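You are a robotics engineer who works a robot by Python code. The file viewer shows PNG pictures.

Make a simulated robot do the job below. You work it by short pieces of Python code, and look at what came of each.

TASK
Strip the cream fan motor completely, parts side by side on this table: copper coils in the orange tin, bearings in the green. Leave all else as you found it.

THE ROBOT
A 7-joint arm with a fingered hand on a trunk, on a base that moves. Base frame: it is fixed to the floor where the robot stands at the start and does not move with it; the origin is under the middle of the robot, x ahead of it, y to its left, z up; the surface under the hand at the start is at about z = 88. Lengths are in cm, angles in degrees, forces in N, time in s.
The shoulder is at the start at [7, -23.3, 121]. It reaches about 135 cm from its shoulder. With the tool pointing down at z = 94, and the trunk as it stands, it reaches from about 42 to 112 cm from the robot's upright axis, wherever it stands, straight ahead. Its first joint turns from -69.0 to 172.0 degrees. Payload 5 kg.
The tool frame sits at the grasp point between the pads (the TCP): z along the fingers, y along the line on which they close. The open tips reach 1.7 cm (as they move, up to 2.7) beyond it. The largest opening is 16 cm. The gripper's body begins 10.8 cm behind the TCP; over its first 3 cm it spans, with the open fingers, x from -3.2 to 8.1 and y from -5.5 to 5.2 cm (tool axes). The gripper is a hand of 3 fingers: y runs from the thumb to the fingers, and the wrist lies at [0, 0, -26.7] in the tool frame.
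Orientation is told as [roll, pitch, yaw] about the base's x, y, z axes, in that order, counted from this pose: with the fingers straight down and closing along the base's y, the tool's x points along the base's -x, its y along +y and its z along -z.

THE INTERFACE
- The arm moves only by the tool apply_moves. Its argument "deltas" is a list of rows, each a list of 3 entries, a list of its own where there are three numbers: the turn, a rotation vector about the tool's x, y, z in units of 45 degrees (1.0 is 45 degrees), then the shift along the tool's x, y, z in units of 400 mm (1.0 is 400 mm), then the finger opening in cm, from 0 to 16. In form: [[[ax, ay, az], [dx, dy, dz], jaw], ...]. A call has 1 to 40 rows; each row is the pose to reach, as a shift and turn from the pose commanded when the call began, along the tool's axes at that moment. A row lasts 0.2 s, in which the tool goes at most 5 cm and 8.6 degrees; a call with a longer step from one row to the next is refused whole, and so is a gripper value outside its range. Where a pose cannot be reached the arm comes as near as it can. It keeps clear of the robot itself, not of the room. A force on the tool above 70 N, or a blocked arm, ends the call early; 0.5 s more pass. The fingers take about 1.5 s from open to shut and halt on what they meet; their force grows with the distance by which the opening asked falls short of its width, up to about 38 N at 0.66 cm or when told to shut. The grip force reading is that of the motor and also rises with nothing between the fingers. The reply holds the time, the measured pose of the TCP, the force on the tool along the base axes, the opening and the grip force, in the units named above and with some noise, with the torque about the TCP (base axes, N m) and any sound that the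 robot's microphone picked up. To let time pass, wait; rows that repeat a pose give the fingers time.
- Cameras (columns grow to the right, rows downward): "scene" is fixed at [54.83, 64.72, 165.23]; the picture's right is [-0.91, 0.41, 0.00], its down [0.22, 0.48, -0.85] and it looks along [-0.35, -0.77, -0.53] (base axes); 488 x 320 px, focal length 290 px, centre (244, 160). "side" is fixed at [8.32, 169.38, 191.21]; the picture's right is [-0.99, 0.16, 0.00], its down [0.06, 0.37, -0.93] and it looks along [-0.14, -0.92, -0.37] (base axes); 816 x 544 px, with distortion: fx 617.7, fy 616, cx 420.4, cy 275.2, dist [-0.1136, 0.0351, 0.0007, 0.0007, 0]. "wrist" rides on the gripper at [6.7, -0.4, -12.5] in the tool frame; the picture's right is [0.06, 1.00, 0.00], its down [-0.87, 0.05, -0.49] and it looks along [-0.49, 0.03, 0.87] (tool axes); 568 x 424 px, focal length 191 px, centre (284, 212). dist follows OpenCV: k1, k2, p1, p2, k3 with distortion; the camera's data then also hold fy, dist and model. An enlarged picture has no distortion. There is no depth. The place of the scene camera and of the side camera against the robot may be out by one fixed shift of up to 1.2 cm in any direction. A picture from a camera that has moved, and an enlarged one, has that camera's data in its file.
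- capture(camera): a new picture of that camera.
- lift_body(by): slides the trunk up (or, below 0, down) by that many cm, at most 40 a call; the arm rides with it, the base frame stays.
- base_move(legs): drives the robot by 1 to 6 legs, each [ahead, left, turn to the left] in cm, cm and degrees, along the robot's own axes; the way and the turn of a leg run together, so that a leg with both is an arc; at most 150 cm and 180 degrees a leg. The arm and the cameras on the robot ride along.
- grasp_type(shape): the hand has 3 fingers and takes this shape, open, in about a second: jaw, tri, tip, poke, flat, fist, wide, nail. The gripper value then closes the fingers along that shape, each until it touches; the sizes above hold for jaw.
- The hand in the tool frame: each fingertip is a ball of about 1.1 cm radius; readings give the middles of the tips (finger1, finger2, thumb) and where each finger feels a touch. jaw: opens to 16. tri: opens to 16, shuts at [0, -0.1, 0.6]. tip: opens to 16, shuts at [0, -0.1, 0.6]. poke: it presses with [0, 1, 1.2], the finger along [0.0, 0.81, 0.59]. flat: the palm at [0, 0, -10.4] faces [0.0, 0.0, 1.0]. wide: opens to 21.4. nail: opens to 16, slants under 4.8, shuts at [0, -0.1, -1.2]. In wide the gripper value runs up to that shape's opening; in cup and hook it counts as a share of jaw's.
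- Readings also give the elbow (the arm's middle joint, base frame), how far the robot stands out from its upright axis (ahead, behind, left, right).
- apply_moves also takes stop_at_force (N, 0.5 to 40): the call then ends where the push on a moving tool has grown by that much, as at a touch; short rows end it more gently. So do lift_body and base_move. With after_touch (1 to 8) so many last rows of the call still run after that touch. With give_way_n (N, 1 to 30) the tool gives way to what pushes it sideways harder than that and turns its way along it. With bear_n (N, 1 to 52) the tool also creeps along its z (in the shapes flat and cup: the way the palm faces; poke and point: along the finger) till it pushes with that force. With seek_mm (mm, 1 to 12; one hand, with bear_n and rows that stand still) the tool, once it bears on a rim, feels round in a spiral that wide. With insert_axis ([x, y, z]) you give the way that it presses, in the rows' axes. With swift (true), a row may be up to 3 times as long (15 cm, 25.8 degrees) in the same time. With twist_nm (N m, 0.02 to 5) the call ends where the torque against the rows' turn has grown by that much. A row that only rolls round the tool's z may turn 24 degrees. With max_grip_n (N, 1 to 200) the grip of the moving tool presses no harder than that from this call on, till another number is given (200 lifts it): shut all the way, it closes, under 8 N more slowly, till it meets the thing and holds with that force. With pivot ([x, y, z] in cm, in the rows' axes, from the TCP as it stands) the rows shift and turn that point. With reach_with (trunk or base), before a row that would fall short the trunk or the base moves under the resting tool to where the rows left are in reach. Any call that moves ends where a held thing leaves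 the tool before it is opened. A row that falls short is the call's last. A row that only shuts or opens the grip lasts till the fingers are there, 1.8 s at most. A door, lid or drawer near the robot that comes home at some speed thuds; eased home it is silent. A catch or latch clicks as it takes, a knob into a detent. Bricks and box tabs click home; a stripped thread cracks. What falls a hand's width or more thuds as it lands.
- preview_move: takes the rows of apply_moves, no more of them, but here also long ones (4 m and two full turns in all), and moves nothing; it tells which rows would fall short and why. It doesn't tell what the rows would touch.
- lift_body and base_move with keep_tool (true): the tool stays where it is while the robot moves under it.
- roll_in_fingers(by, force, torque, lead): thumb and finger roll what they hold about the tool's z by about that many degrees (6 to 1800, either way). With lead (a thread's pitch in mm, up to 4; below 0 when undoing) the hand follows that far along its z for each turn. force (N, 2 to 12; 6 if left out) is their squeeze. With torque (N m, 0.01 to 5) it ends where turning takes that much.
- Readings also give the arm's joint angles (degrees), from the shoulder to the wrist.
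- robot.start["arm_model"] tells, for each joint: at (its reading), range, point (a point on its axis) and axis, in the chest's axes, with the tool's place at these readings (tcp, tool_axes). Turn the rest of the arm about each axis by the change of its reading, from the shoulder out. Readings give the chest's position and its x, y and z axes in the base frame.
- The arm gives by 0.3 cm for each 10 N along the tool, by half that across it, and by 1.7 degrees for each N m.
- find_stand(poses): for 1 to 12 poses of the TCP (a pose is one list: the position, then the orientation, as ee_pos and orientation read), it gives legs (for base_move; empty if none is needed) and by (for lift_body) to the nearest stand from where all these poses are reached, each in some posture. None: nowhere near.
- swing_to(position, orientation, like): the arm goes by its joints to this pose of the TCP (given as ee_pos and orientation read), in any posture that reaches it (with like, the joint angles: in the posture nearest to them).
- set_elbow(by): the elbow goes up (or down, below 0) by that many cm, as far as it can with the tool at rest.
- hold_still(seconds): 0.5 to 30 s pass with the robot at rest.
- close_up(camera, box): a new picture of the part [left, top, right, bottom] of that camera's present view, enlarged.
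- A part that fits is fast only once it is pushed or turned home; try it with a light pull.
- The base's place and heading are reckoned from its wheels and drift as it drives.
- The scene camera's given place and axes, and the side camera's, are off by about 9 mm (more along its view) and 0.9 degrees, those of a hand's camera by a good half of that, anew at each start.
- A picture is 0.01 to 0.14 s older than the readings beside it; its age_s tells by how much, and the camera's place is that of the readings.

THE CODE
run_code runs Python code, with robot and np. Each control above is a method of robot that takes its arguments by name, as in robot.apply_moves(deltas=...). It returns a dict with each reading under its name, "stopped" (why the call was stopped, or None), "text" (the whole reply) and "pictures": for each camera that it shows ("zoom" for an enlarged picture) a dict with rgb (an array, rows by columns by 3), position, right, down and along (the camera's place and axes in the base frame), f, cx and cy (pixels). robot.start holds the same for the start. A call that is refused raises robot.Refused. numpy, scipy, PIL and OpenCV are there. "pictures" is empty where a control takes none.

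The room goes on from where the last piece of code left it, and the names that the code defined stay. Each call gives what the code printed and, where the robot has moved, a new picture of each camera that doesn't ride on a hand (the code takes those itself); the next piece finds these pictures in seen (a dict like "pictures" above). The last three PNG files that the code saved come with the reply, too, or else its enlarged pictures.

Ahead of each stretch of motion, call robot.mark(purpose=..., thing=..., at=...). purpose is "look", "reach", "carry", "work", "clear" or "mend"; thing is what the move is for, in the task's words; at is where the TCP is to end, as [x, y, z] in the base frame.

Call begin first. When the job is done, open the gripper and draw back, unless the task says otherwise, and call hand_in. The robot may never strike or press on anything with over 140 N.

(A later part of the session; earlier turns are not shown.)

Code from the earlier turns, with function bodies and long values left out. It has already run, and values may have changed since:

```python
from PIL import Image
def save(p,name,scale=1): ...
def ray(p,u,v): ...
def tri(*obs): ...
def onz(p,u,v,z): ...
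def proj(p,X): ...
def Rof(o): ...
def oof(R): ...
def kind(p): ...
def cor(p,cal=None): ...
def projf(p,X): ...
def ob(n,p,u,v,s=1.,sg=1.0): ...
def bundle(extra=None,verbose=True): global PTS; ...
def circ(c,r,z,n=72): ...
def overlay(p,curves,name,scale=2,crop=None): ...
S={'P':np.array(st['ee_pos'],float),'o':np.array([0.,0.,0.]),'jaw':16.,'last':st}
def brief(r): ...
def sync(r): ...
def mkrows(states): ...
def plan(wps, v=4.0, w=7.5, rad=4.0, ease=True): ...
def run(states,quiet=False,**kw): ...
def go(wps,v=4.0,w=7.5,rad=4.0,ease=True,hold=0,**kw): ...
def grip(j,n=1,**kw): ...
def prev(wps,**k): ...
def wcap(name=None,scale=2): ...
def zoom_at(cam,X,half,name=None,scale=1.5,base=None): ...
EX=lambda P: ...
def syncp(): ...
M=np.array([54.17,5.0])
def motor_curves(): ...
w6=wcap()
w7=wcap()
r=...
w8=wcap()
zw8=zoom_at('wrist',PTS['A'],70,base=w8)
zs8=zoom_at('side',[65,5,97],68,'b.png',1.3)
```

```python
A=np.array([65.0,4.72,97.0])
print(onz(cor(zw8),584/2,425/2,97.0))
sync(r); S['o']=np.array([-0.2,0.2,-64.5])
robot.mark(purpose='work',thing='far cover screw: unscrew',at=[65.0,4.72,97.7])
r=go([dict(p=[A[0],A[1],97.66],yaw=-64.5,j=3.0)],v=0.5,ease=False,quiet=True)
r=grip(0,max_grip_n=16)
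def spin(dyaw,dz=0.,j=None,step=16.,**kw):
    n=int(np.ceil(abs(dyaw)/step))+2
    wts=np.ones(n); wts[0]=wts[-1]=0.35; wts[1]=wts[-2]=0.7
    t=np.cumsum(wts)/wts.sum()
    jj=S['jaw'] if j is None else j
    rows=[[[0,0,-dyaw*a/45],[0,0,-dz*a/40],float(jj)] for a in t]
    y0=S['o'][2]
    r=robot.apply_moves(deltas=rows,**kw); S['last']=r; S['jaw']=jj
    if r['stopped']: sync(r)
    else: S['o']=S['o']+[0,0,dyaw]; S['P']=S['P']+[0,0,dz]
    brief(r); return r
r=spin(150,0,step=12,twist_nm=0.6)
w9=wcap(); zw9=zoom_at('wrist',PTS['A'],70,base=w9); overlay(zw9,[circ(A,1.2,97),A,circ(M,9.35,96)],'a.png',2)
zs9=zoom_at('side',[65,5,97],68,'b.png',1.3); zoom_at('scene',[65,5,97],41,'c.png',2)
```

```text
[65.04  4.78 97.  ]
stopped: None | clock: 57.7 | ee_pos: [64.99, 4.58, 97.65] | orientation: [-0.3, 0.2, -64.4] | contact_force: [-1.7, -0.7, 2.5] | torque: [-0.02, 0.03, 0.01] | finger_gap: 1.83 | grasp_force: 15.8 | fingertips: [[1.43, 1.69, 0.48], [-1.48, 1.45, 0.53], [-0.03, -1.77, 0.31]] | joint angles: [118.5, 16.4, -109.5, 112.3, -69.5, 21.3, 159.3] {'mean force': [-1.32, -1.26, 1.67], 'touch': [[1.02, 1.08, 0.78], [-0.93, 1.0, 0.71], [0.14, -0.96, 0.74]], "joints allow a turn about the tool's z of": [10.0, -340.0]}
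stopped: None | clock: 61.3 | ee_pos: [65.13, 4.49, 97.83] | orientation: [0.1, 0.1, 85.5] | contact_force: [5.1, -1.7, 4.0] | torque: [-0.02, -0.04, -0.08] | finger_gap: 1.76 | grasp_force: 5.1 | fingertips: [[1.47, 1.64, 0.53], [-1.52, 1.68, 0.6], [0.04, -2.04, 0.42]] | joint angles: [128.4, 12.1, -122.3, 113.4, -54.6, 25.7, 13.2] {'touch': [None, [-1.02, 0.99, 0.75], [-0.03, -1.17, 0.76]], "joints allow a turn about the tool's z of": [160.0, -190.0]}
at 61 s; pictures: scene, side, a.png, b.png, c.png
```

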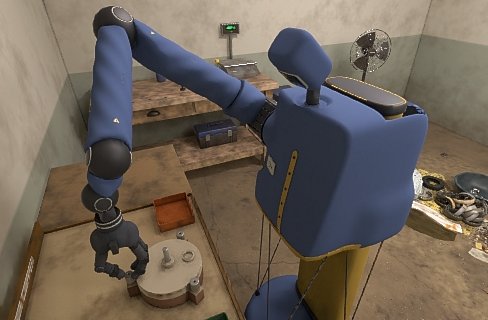

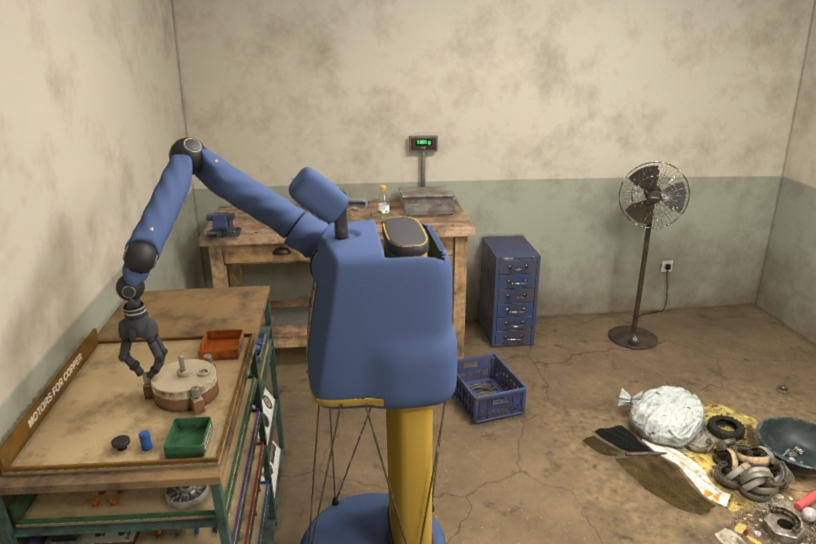

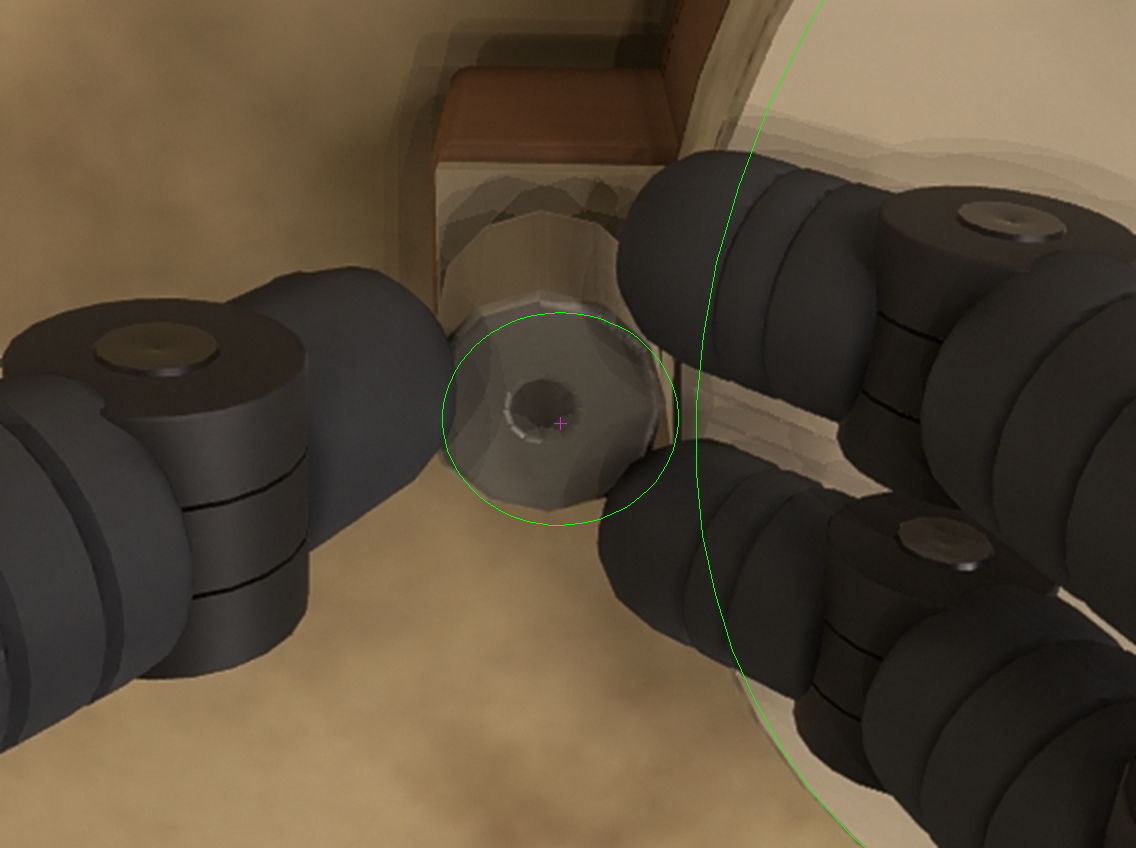

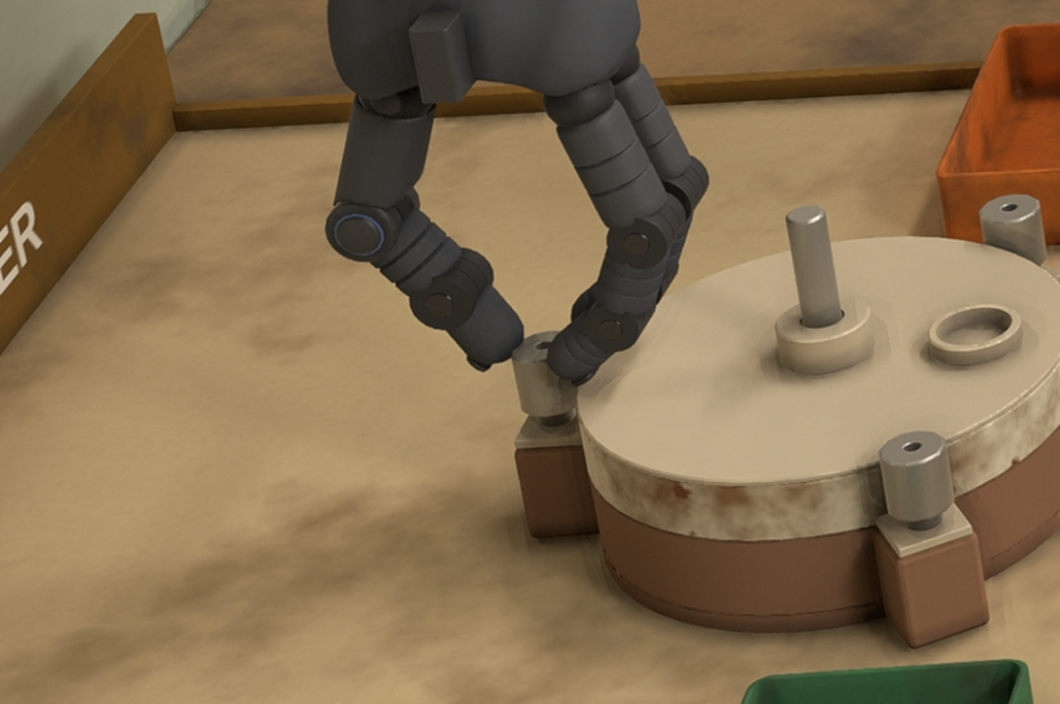

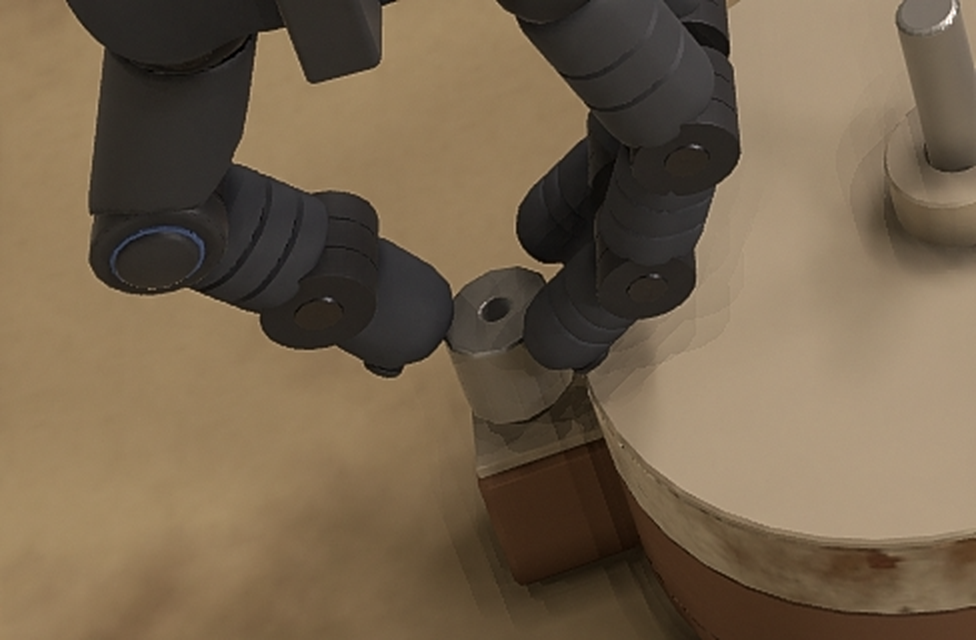

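```python
def crop(p,box,s): 
    return Image.fromarray(np.asarray(p['rgb']).astype(np.uint8)).crop(box).resize(((box[2]-box[0])*s,(box[3]-box[1])*s),Image.BICUBIC)
def side_by(ims,name):
    W=sum(i.width for i in ims); o=Image.new('RGB',(W,max(i.height for i in ims))); x=0
    for i in ims: o.paste(i,(x,0)); x+=i.width
    o.save(name)
bx=(380,240,470,360)
side_by([crop(zs8,bx,7),crop(zs9,bx,7)],'a.png')
g8=np.asarray(zs8['rgb'],float).mean(2); g9=np.asarray(zs9['rgb'],float).mean(2)
print(np.c_[np.arange(312,334),g8[312:334,424:430].mean(1).round(),g9[312:334,424:430].mean(1).round()])
```

```text
[[312.  82.  82.]
 [313.  80.  80.]
 [314.  79.  78.]
 [315.  79.  77.]
 [316.  77.  76.]
 [317.  76.  76.]
 [318.  76.  76.]
 [319.  73.  61.]
 [320.  54.  36.]
 [321.  34.  30.]
 [322.  30.  31.]
 [323.  30.  31.]
 [324.  30.  30.]
 [325.  30.  30.]
 [326.  28.  28.]
 [327.  27.  28.]
 [328.  36.  38.]
 [329.  49.  48.]
 [330.  51.  49.]
 [331.  51.  50.]
 [332.  54.  54.]
 [333.  57.  58.]]
at 61 s; pictures: a.png
```

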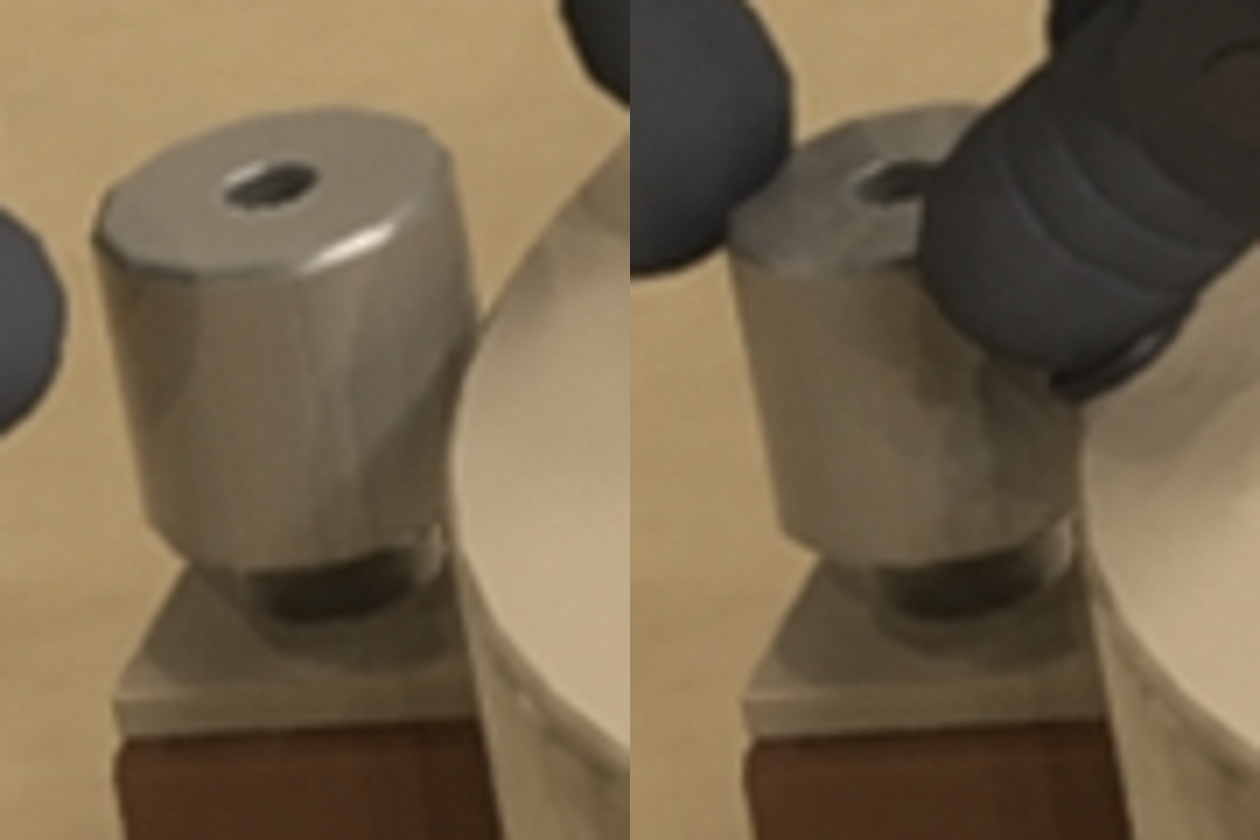

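```python
r=run([np.r_[S['P']+[0.1,0,-0.2],S['o'],0]],max_grip_n=16)
r=spin(165,0.03,step=14,twist_nm=0.6)
w10=wcap(); zw10=zoom_at('wrist',PTS['A'],70,base=w10); overlay(zw10,[circ(A,1.2,97),A,circ(M,9.35,96)],'a.png',2)
zs10=zoom_at('side',[65,5,97],68); side_by([crop(zs8,bx,5),crop(zs9,bx,5),crop(zs10,bx,5)],'b.png')
g10=np.asarray(zs10['rgb'],float).mean(2)
print(np.c_[np.arange(312,326),g8[312:326,424:430].mean(1).round(),g9[312:326,424:430].mean(1).round(),g10[312:326,424:430].mean(1).round()])
```

```text
stopped: None | clock: 61.9 | ee_pos: [65.22, 4.53, 97.89] | orientation: [0.1, 0.0, 85.2] | contact_force: [5.2, -2.2, 6.8] | torque: [0.0, -0.09, -0.02] | finger_gap: 1.76 | grasp_force: 7.0 | fingertips: [[1.47, 1.64, 0.53], [-1.52, 1.68, 0.6], [0.04, -2.04, 0.42]] | joint angles: [128.4, 12.2, -122.3, 113.5, -54.6, 25.4, 13.4] {'touch': [None, [-0.96, 1.06, 0.82], [-0.17, -1.08, 0.8]], "joints allow a turn about the tool's z of": [160.0, -190.0]}
stopped: None | clock: 65.2 | ee_pos: [64.83, 4.79, 97.83] | orientation: [-0.2, 0.0, -109.6] | contact_force: [-2.3, 3.6, 7.3] | torque: [0.07, 0.06, -0.07] | finger_gap: 1.85 | grasp_force: 9.0 | fingertips: [[1.51, 1.7, 0.5], [-1.52, 1.68, 0.6], [-0.01, -1.89, 0.31]] | joint angles: [134.2, 8.0, -130.4, 114.2, -43.7, 27.9, -148.5] {'touch': [[0.96, 1.11, 0.66], [-0.84, 1.06, 0.63], [0.01, -0.99, 0.73]], "joints allow a turn about the tool's z of": [330.0, -30.0]}
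[[312.  82.  82.  82.]
 [313.  80.  80.  80.]
 [314.  79.  78.  79.]
 [315.  79.  77.  78.]
 [316.  77.  76.  78.]
 [317.  76.  76.  79.]
 [318.  76.  76.  68.]
 [319.  73.  61.  42.]
 [320.  54.  36.  30.]
 [321.  34.  30.  31.]
 [322.  30.  31.  30.]
 [323.  30.  31.  29.]
 [324.  30.  30.  29.]
 [325.  30.  30.  28.]]
at 65 s; pictures: scene, side, a.png, b.png
```

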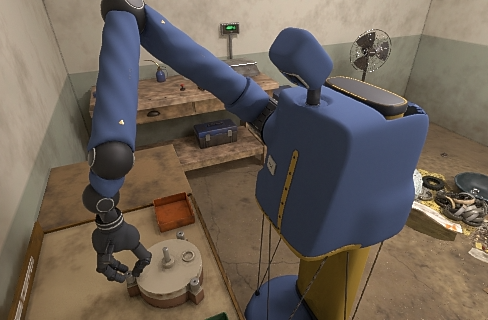

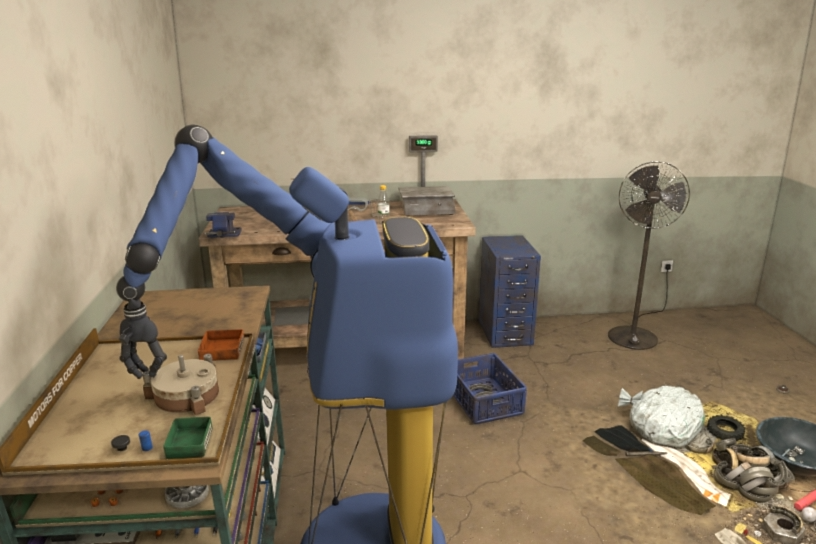

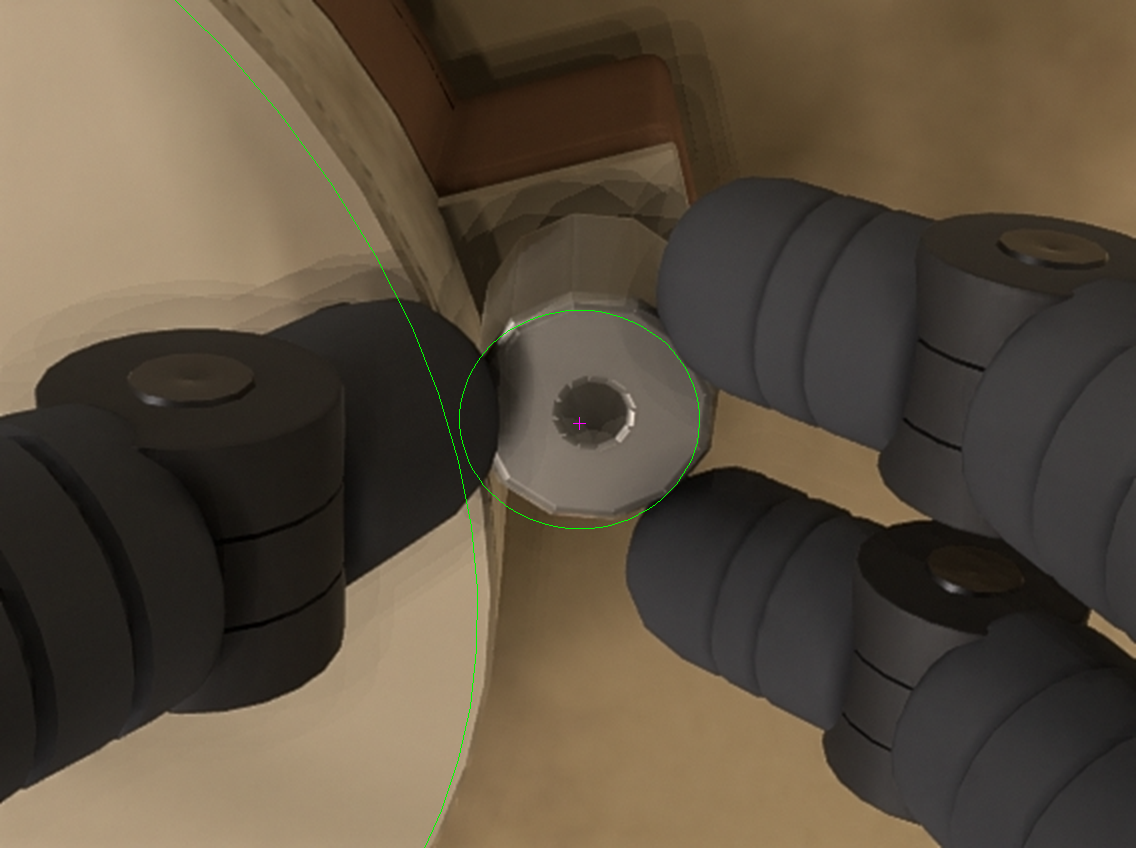

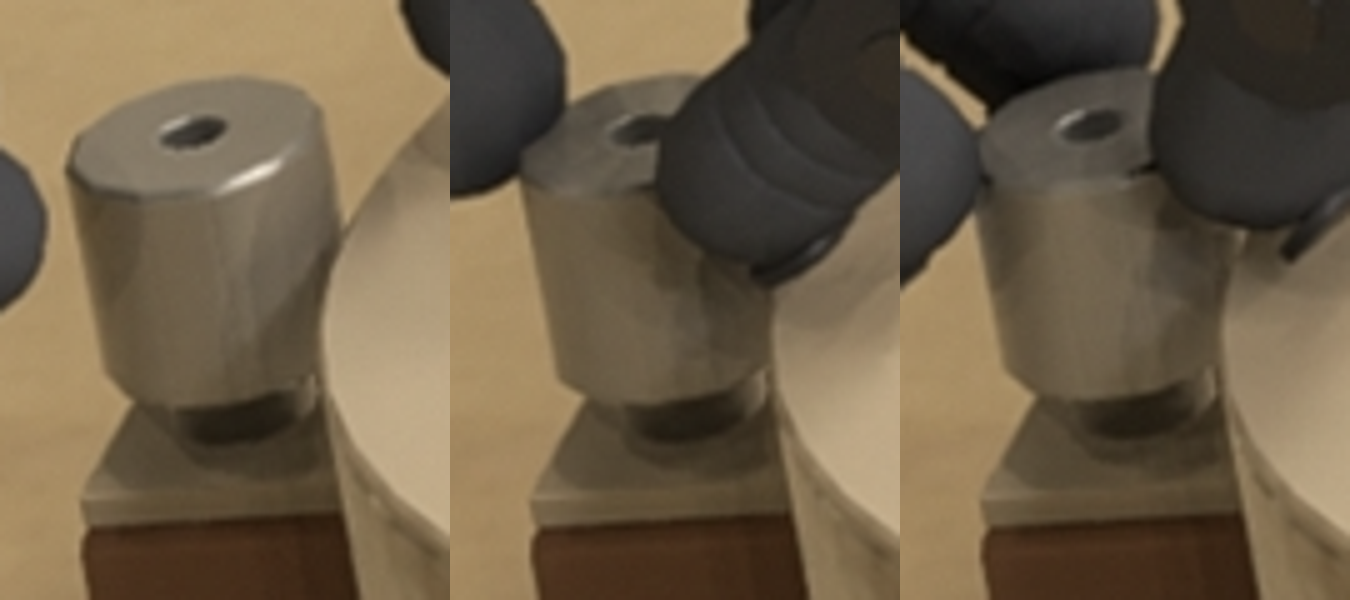

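```python
r=go([dict(z=S['P'][2]+0.8)],v=0.2,ease=False,stop_at_force=10)
zs11=zoom_at('side',[65,5,97],68); side_by([crop(zs10,bx,5),crop(zs11,bx,5)],'b.png')
```

```text
stopped: None | clock: 66.7 | ee_pos: [65.06, 4.63, 98.41] | orientation: [0.1, -0.1, -109.8] | contact_force: [0.5, 2.1, 0.2] | torque: [0.03, -0.02, -0.04] | finger_gap: 1.17 | grasp_force: 6.8 | fingertips: [[1.53, 1.28, 0.49], [-1.45, 0.95, 0.38], [-0.03, -1.11, 0.16]] | joint angles: [134.7, 8.2, -130.2, 114.1, -44.1, 28.5, -148.6] {'touch': [[0.89, 1.03, 1.6], None, [0.28, -1.28, 1.45]], "joints allow a turn about the tool's z of": [330.0, -30.0]}
at 67 s; pictures: scene, side, b.png
```

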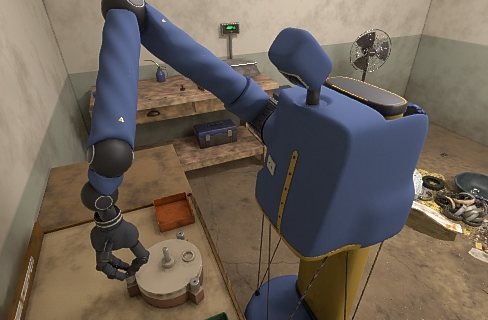

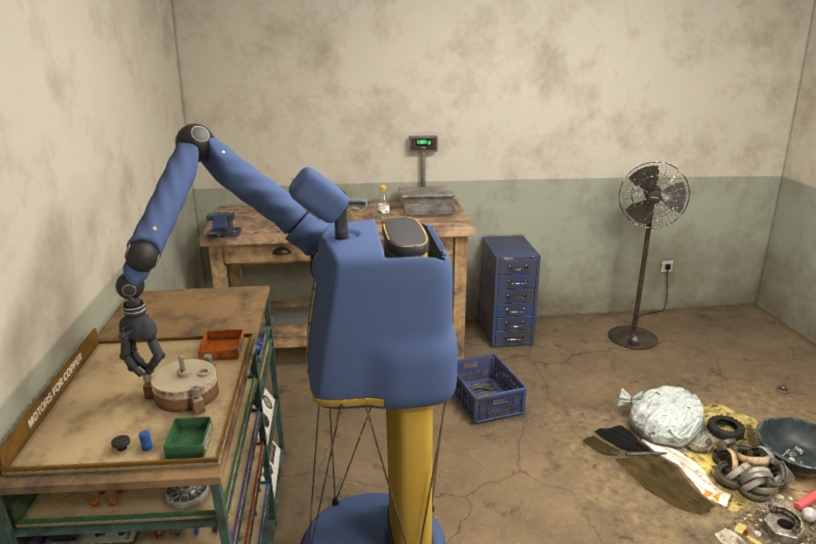

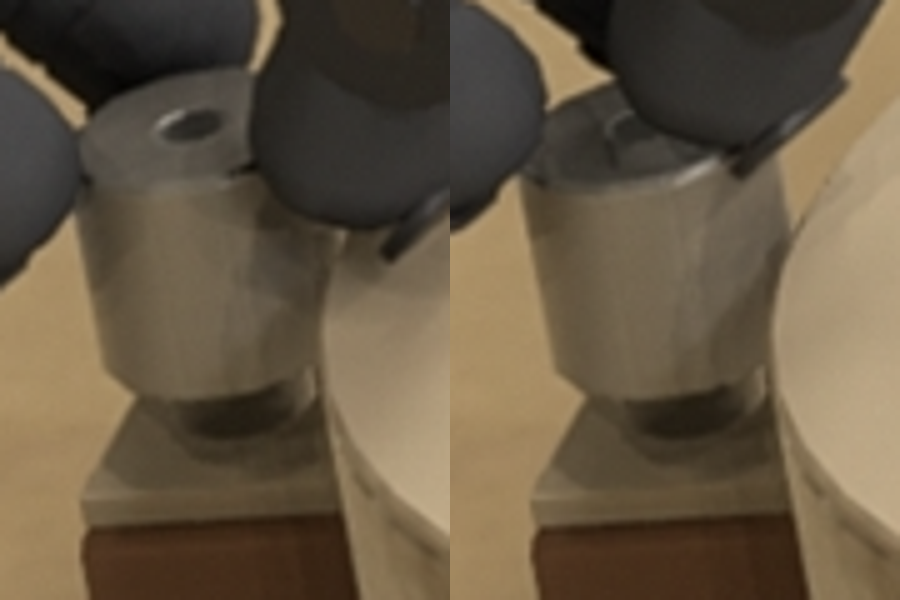

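```python
def edge(z,cols=(424,430),rows=(300,326)):
    g=np.asarray(z['rgb'],float).mean(2)[rows[0]:rows[1],cols[0]:cols[1]].mean(1)
    th=(g[:4].mean()+g.min())/2
    i=np.argmax(g<th); return rows[0]+i-1+(g[i-1]-th)/(g[i-1]-g[i])
print(S)  if False else None
r=spin(-315,0,j=3.3,step=22)
syncp()
r=go([dict(p=[65.03,4.72,97.5],j=3.0)],v=0.5,ease=False,quiet=True)
r=grip(0,max_grip_n=12)
wz=zoom_at('wrist',A,70,'a.png',1.2,base=wcap())
r=spin(315,0.1,step=16,twist_nm=0.6)
wz=zoom_at('wrist',A,70,'c.png',1.2,base=wcap())
zs12=zoom_at('side',[65,5,97],68); side_by([crop(zs11,bx,5),crop(zs12,bx,5)],'b.png')
print([round(edge(z),2) for z in (zs8,zs9,zs10,zs11,zs12)])
```

```text
stopped: None | clock: 70.7 | ee_pos: [65.02, 4.45, 98.28] | orientation: [-0.1, 0.2, -64.7] | contact_force: [-0.4, 0.0, -0.2] | torque: [-0.03, 0.02, 0.01] | finger_gap: 3.34 | grasp_force: 0.1 | fingertips: [[1.48, 2.7, 0.56], [-1.48, 2.75, 0.62], [-0.09, -2.89, 0.5]] | joint angles: [119.0, 16.4, -109.6, 112.3, -69.4, 21.5, 159.6] {"joints allow a turn about the tool's z of": [10.0, -340.0]}
stopped: None | clock: 72.7 | ee_pos: [65.01, 4.77, 97.76] | orientation: [-0.5, 0.1, -64.6] | contact_force: [-2.1, -0.6, 6.4] | torque: [-0.07, 0.2, 0.0] | finger_gap: 1.65 | grasp_force: 11.6 | fingertips: [[1.51, 1.41, 0.62], [-1.51, 1.54, 0.53], [-0.09, -2.18, 0.38]] | joint angles: [118.5, 16.0, -109.7, 111.8, -69.5, 21.5, 159.4] {'mean force': [-1.63, -1.22, 7.05], 'touch': [[0.94, 0.82, 0.65], [-0.91, 0.95, 0.7], [-0.01, -2.06, 1.47]], "joints allow a turn about the tool's z of": [10.0, -340.0]}
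stopped: stopped in row 7: the torque grew by the amount asked; the commanded pose is now the measured one | clock: 74.8 | ee_pos: [65.93, 5.08, 97.96] | orientation: [0.3, -1.3, 14.0] | contact_force: [7.9, 2.1, -0.4] | torque: [-0.02, -0.08, 0.0] | finger_gap: 1.51 | grasp_force: 12.1 | fingertips: [[1.58, 1.86, 0.7], [-1.45, 0.71, 0.29], [-0.02, -1.92, 0.39]] | joint angles: [123.7, 14.4, -116.3, 112.5, -61.5, 22.4, 82.5] {'touch': [[1.42, 1.35, 1.0], None, [0.43, -1.09, 0.74]], "joints allow a turn about the tool's z of": [90.0, -260.0], 'stopped in row 7': 'the torque grew by the amount asked; the commanded pose is now the measured one'}
[np.float64(319.56), np.float64(319.37), np.float64(318.3), np.float64(318.17), np.float64(300.64)]
at 75 s; pictures: scene, side, a.png, c.png, b.png
```

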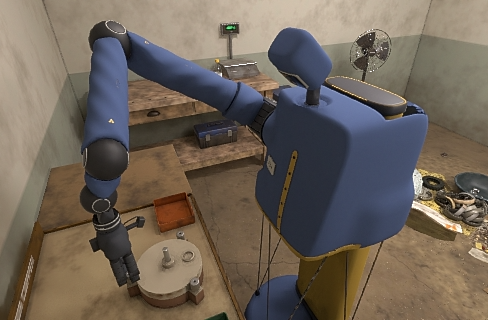

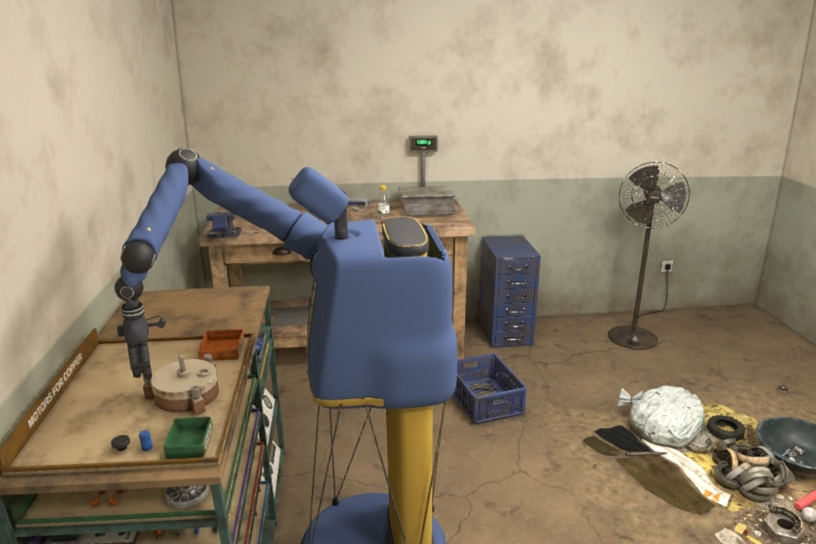

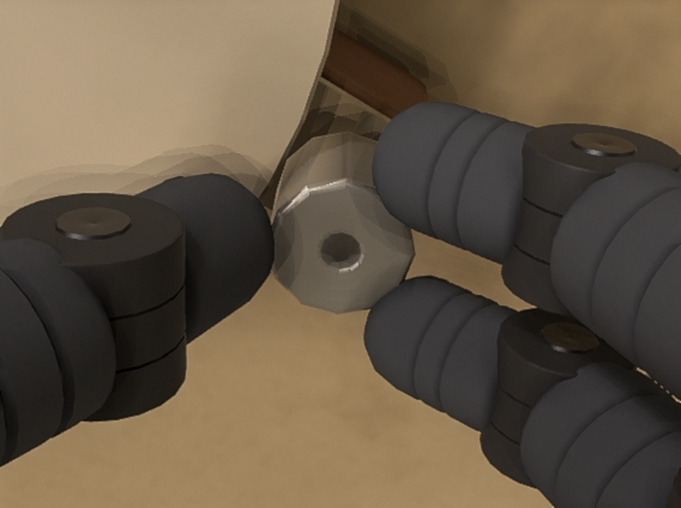

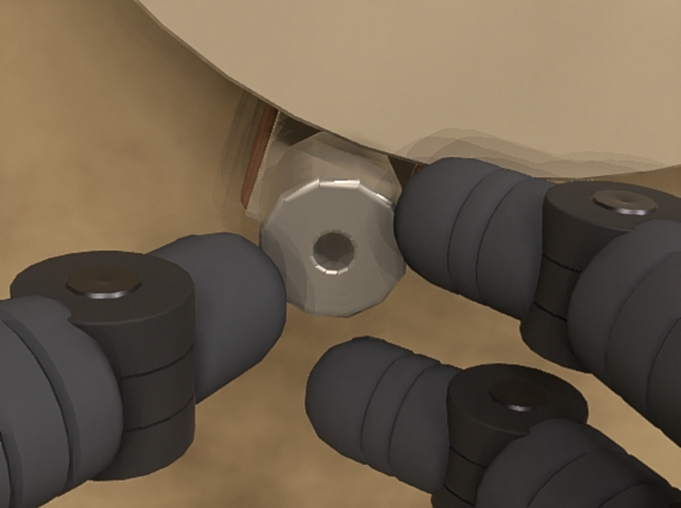

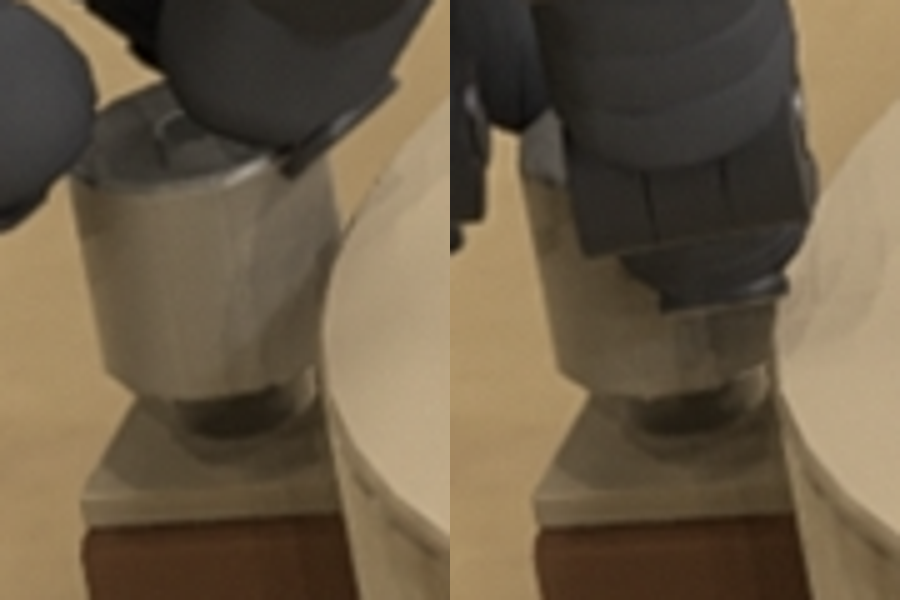

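```python
robot.mark(purpose='mend',thing='far cover nut: grip again at the height that clears the cover',at=[65.03,4.72,97.8])
S['P']=S['P']-np.array([0.0,0,0]); 
r=go([dict(p=[65.8,5.0,98.15],o=[0.2,-0.8,12],j=3.2),dict(p=[65.03,4.72,98.05],yaw=0)],v=0.5,rad=0.2,ease=False)
syncp()
r=go([dict(p=[65.03,4.72,97.82])],v=0.5,ease=False,quiet=True)
r=grip(0,max_grip_n=16)
robot.mark(purpose='work',thing='far cover nut: unscrew',at=[65.03,4.72,97.85])
zs13=zoom_at('side',[65,5,97],68)
r=spin(250,0.0,step=16,twist_nm=0.5)
wz=zoom_at('wrist',A,70,'c.png',1.2,base=wcap())
zs14=zoom_at('side',[65,5,97],68); side_by([crop(zs11,bx,5),crop(zs13,bx,5),crop(zs14,bx,5)],'b.png')
def edge(z,cols=(424,430),rows=(311,326)):
    g=np.asarray(z['rgb'],float).mean(2)[rows[0]:rows[1],cols[0]:cols[1]].mean(1)
    k=np.argmin(np.diff(g)); lo=max(k-2,0); d=-np.diff(g)[lo:k+3]; d=np.clip(d,0,None)
    return float(rows[0]+lo+0.5+(d*np.arange(len(d))).sum()/d.sum())
print([round(edge(z),2) for z in (zs8,zs9,zs10,zs11,zs12,zs13,zs14)])
```

```text
stopped: None | clock: 75.9 | ee_pos: [64.75, 4.54, 97.94] | orientation: [-0.3, 0.3, 0.7] | contact_force: [-0.8, 0.0, -0.4] | torque: [-0.03, 0.0, 0.02] | finger_gap: 3.39 | grasp_force: 0.2 | fingertips: [[1.57, 2.71, 0.71], [-1.5, 2.84, 0.6], [-0.08, -2.84, 0.43]] | joint angles: [122.7, 14.9, -114.5, 112.9, -64.0, 23.2, 95.8] {"joints allow a turn about the tool's z of": [80.0, -280.0]}
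stopped: None | clock: 78.0 | ee_pos: [65.13, 4.67, 97.81] | orientation: [-0.1, 0.4, 0.7] | contact_force: [0.6, -0.1, 0.3] | torque: [0.06, 0.01, 0.0] | finger_gap: 1.53 | grasp_force: 11.5 | fingertips: [[1.5, 1.36, 0.55], [-1.52, 1.29, 0.61], [0.0, -2.1, 0.38]] | joint angles: [122.5, 14.6, -114.6, 112.4, -64.0, 23.3, 95.5] {'mean force': [-0.04, -0.06, 0.36], 'touch': [[0.84, 0.81, 0.74], [-0.91, 0.82, 0.69], [0.02, -1.28, 0.68]], "joints allow a turn about the tool's z of": [80.0, -280.0]}
stopped: None | clock: 82.1 | ee_pos: [65.17, 4.75, 98.03] | orientation: [-0.5, -0.4, -109.2] | contact_force: [-1.8, -0.6, 3.8] | torque: [0.03, 0.1, 0.0] | finger_gap: 1.41 | grasp_force: 15.9 | fingertips: [[1.51, 1.28, 0.59], [-1.49, 1.19, 0.56], [0.01, -2.16, 0.37]] | joint angles: [134.9, 7.2, -131.4, 113.5, -42.7, 29.4, -149.0] {'touch': [[0.92, 0.69, 0.8], [-0.88, 0.65, 0.76], [0.1, -1.29, 0.83]], "joints allow a turn about the tool's z of": [330.0, -30.0]}
[320.05, 319.3, 318.53, 318.45, 318.06, 317.8, 316.74]
at 82 s; pictures: scene, side, c.png, b.png
```

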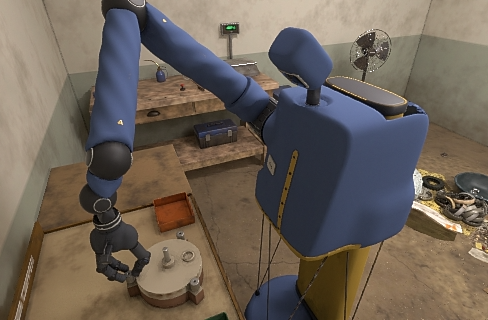

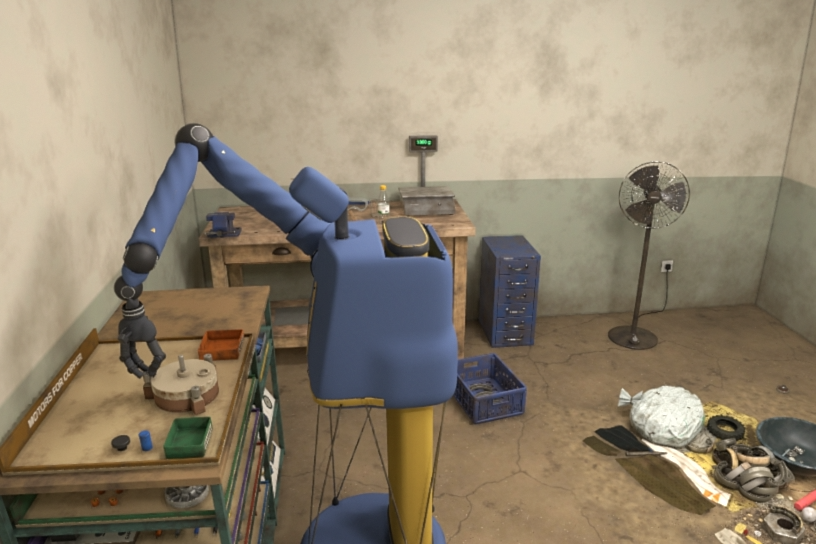

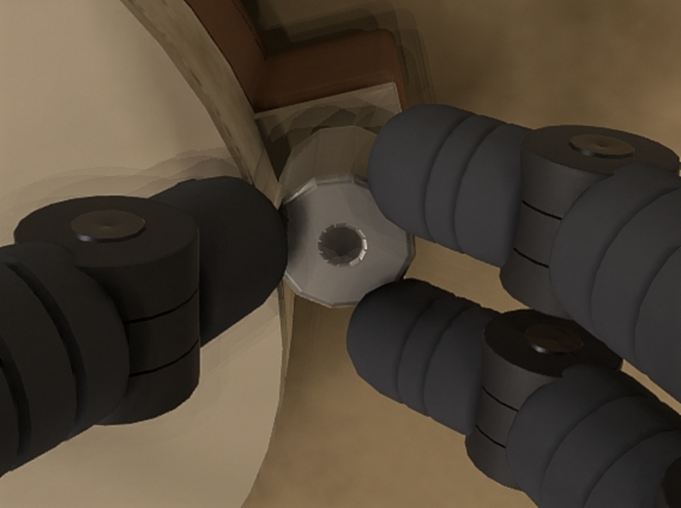

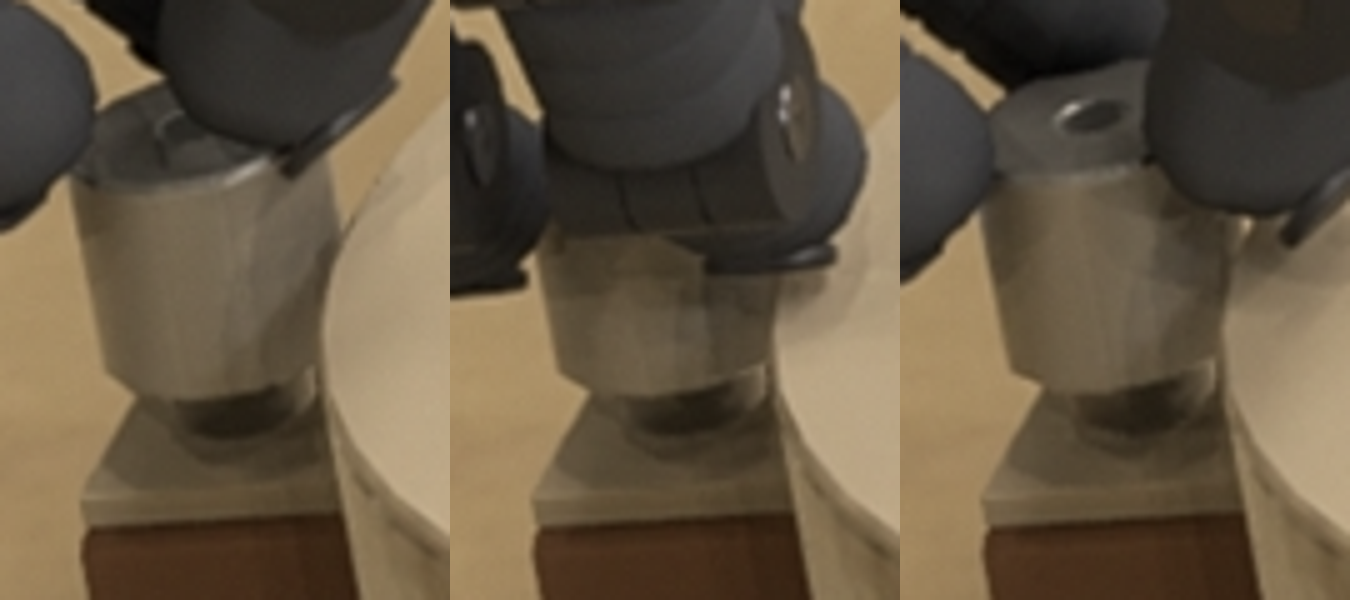

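```python
r=go([dict(z=S['P'][2]+0.6)],v=0.2,ease=False,stop_at_force=6)
zs15=zoom_at('side',[65,5,97],68); side_by([crop(zs14,bx,5),crop(zs15,bx,5)],'b.png'); print(edge(zs15))
```

```text
stopped: None | clock: 83.4 | ee_pos: [65.19, 4.66, 98.46] | orientation: [-0.5, -0.6, -109.4] | contact_force: [2.3, -2.8, 1.0] | torque: [-0.06, -0.01, 0.04] | finger_gap: 0.86 | grasp_force: 14.9 | fingertips: [[1.46, 1.06, 0.53], [-1.47, 0.88, 0.57], [-0.05, -1.33, 0.24]] | joint angles: [135.3, 7.3, -131.2, 113.4, -42.9, 29.8, -148.9] {'touch': [[0.84, 0.7, 1.72], [-0.87, 0.54, 1.78], [0.11, -1.28, 1.56]], "joints allow a turn about the tool's z of": [330.0, -30.0]}
316.7446134347275
at 83 s; pictures: scene, side, b.png
```

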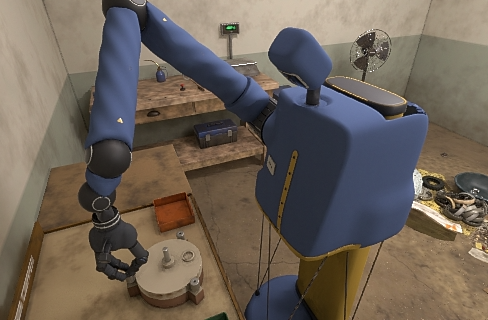

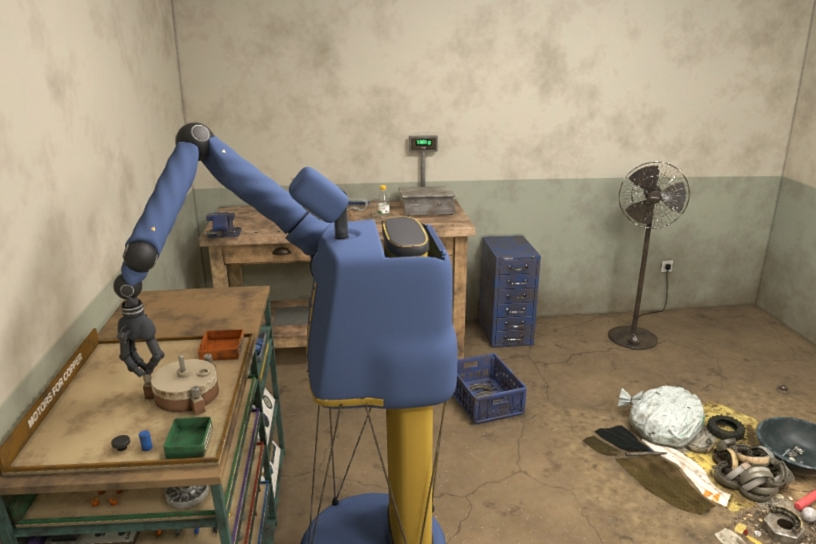

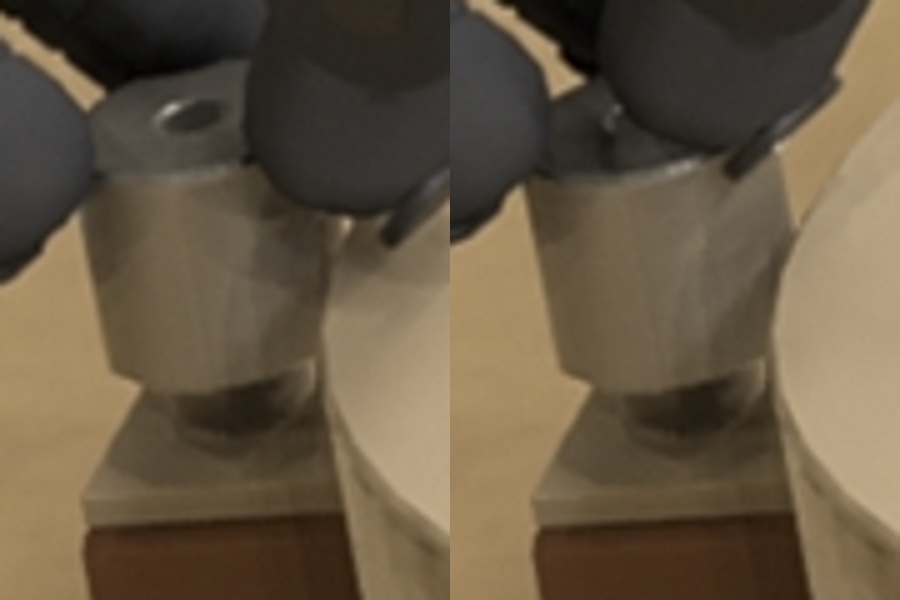

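```python
r=spin(-315,-0.3,j=3.3,step=22)
syncp()
r=go([dict(p=[65.03,4.72,97.8],j=3.0)],v=0.5,ease=False,quiet=True)
r=grip(0,max_grip_n=16)
zs16=zoom_at('side',[65,5,97],68)
r=spin(315,0.05,step=18,twist_nm=0.5)
wz=zoom_at('wrist',A,70,'c.png',1.2,base=wcap())
zs17=zoom_at('side',[65,5,97],68); side_by([crop(zs15,bx,5),crop(zs16,bx,5),crop(zs17,bx,5)],'b.png')
print([round(edge(z),2) for z in (zs15,zs16,zs17)])
```

```text
stopped: None | clock: 87.4 | ee_pos: [65.06, 4.79, 98.19] | orientation: [-0.4, 0.0, -64.4] | contact_force: [-0.3, -0.1, 0.1] | torque: [0.01, 0.0, 0.03] | finger_gap: 3.28 | grasp_force: 0.1 | fingertips: [[1.49, 2.69, 0.54], [-1.51, 2.76, 0.59], [0.06, -2.87, 0.48]] | joint angles: [118.9, 15.9, -109.6, 111.8, -69.7, 21.8, 159.3] {"joints allow a turn about the tool's z of": [10.0, -340.0]}
stopped: None | clock: 89.5 | ee_pos: [64.94, 4.63, 97.77] | orientation: [-0.8, -0.1, -64.3] | contact_force: [-4.3, -0.5, 2.8] | torque: [-0.03, 0.13, 0.0] | finger_gap: 1.28 | grasp_force: 16.5 | fingertips: [[1.47, 1.36, 0.59], [-1.46, 1.47, 0.62], [0.01, -2.02, 0.5]] | joint angles: [118.6, 15.8, -109.8, 111.8, -69.7, 21.7, 159.2] {'mean force': [-1.54, -0.53, 3.19], 'touch': [[0.9, 0.85, 0.65], [-1.07, 0.93, 0.63], [-0.06, -1.3, 0.95]], "joints allow a turn about the tool's z of": [10.0, -340.0]}
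stopped: None | clock: 94.0 | ee_pos: [65.06, 4.84, 97.94] | orientation: [-0.4, -0.2, -109.0] | contact_force: [-4.7, 3.5, 0.7] | torque: [0.03, 0.01, 0.0] | finger_gap: 1.28 | grasp_force: 15.7 | fingertips: [[1.54, 1.27, 0.57], [-1.46, 1.47, 0.62], [0.01, -2.02, 0.5]] | joint angles: [134.7, 7.4, -131.1, 113.8, -42.7, 28.7, -148.9] {'touch': [[0.89, 0.74, 0.61], [-0.98, 0.94, 0.53], [-0.12, -1.1, 0.57]], "joints allow a turn about the tool's z of": [330.0, -30.0]}
[316.74, 316.65, 315.35]
at 94 s; pictures: scene, side, c.png, b.png
```

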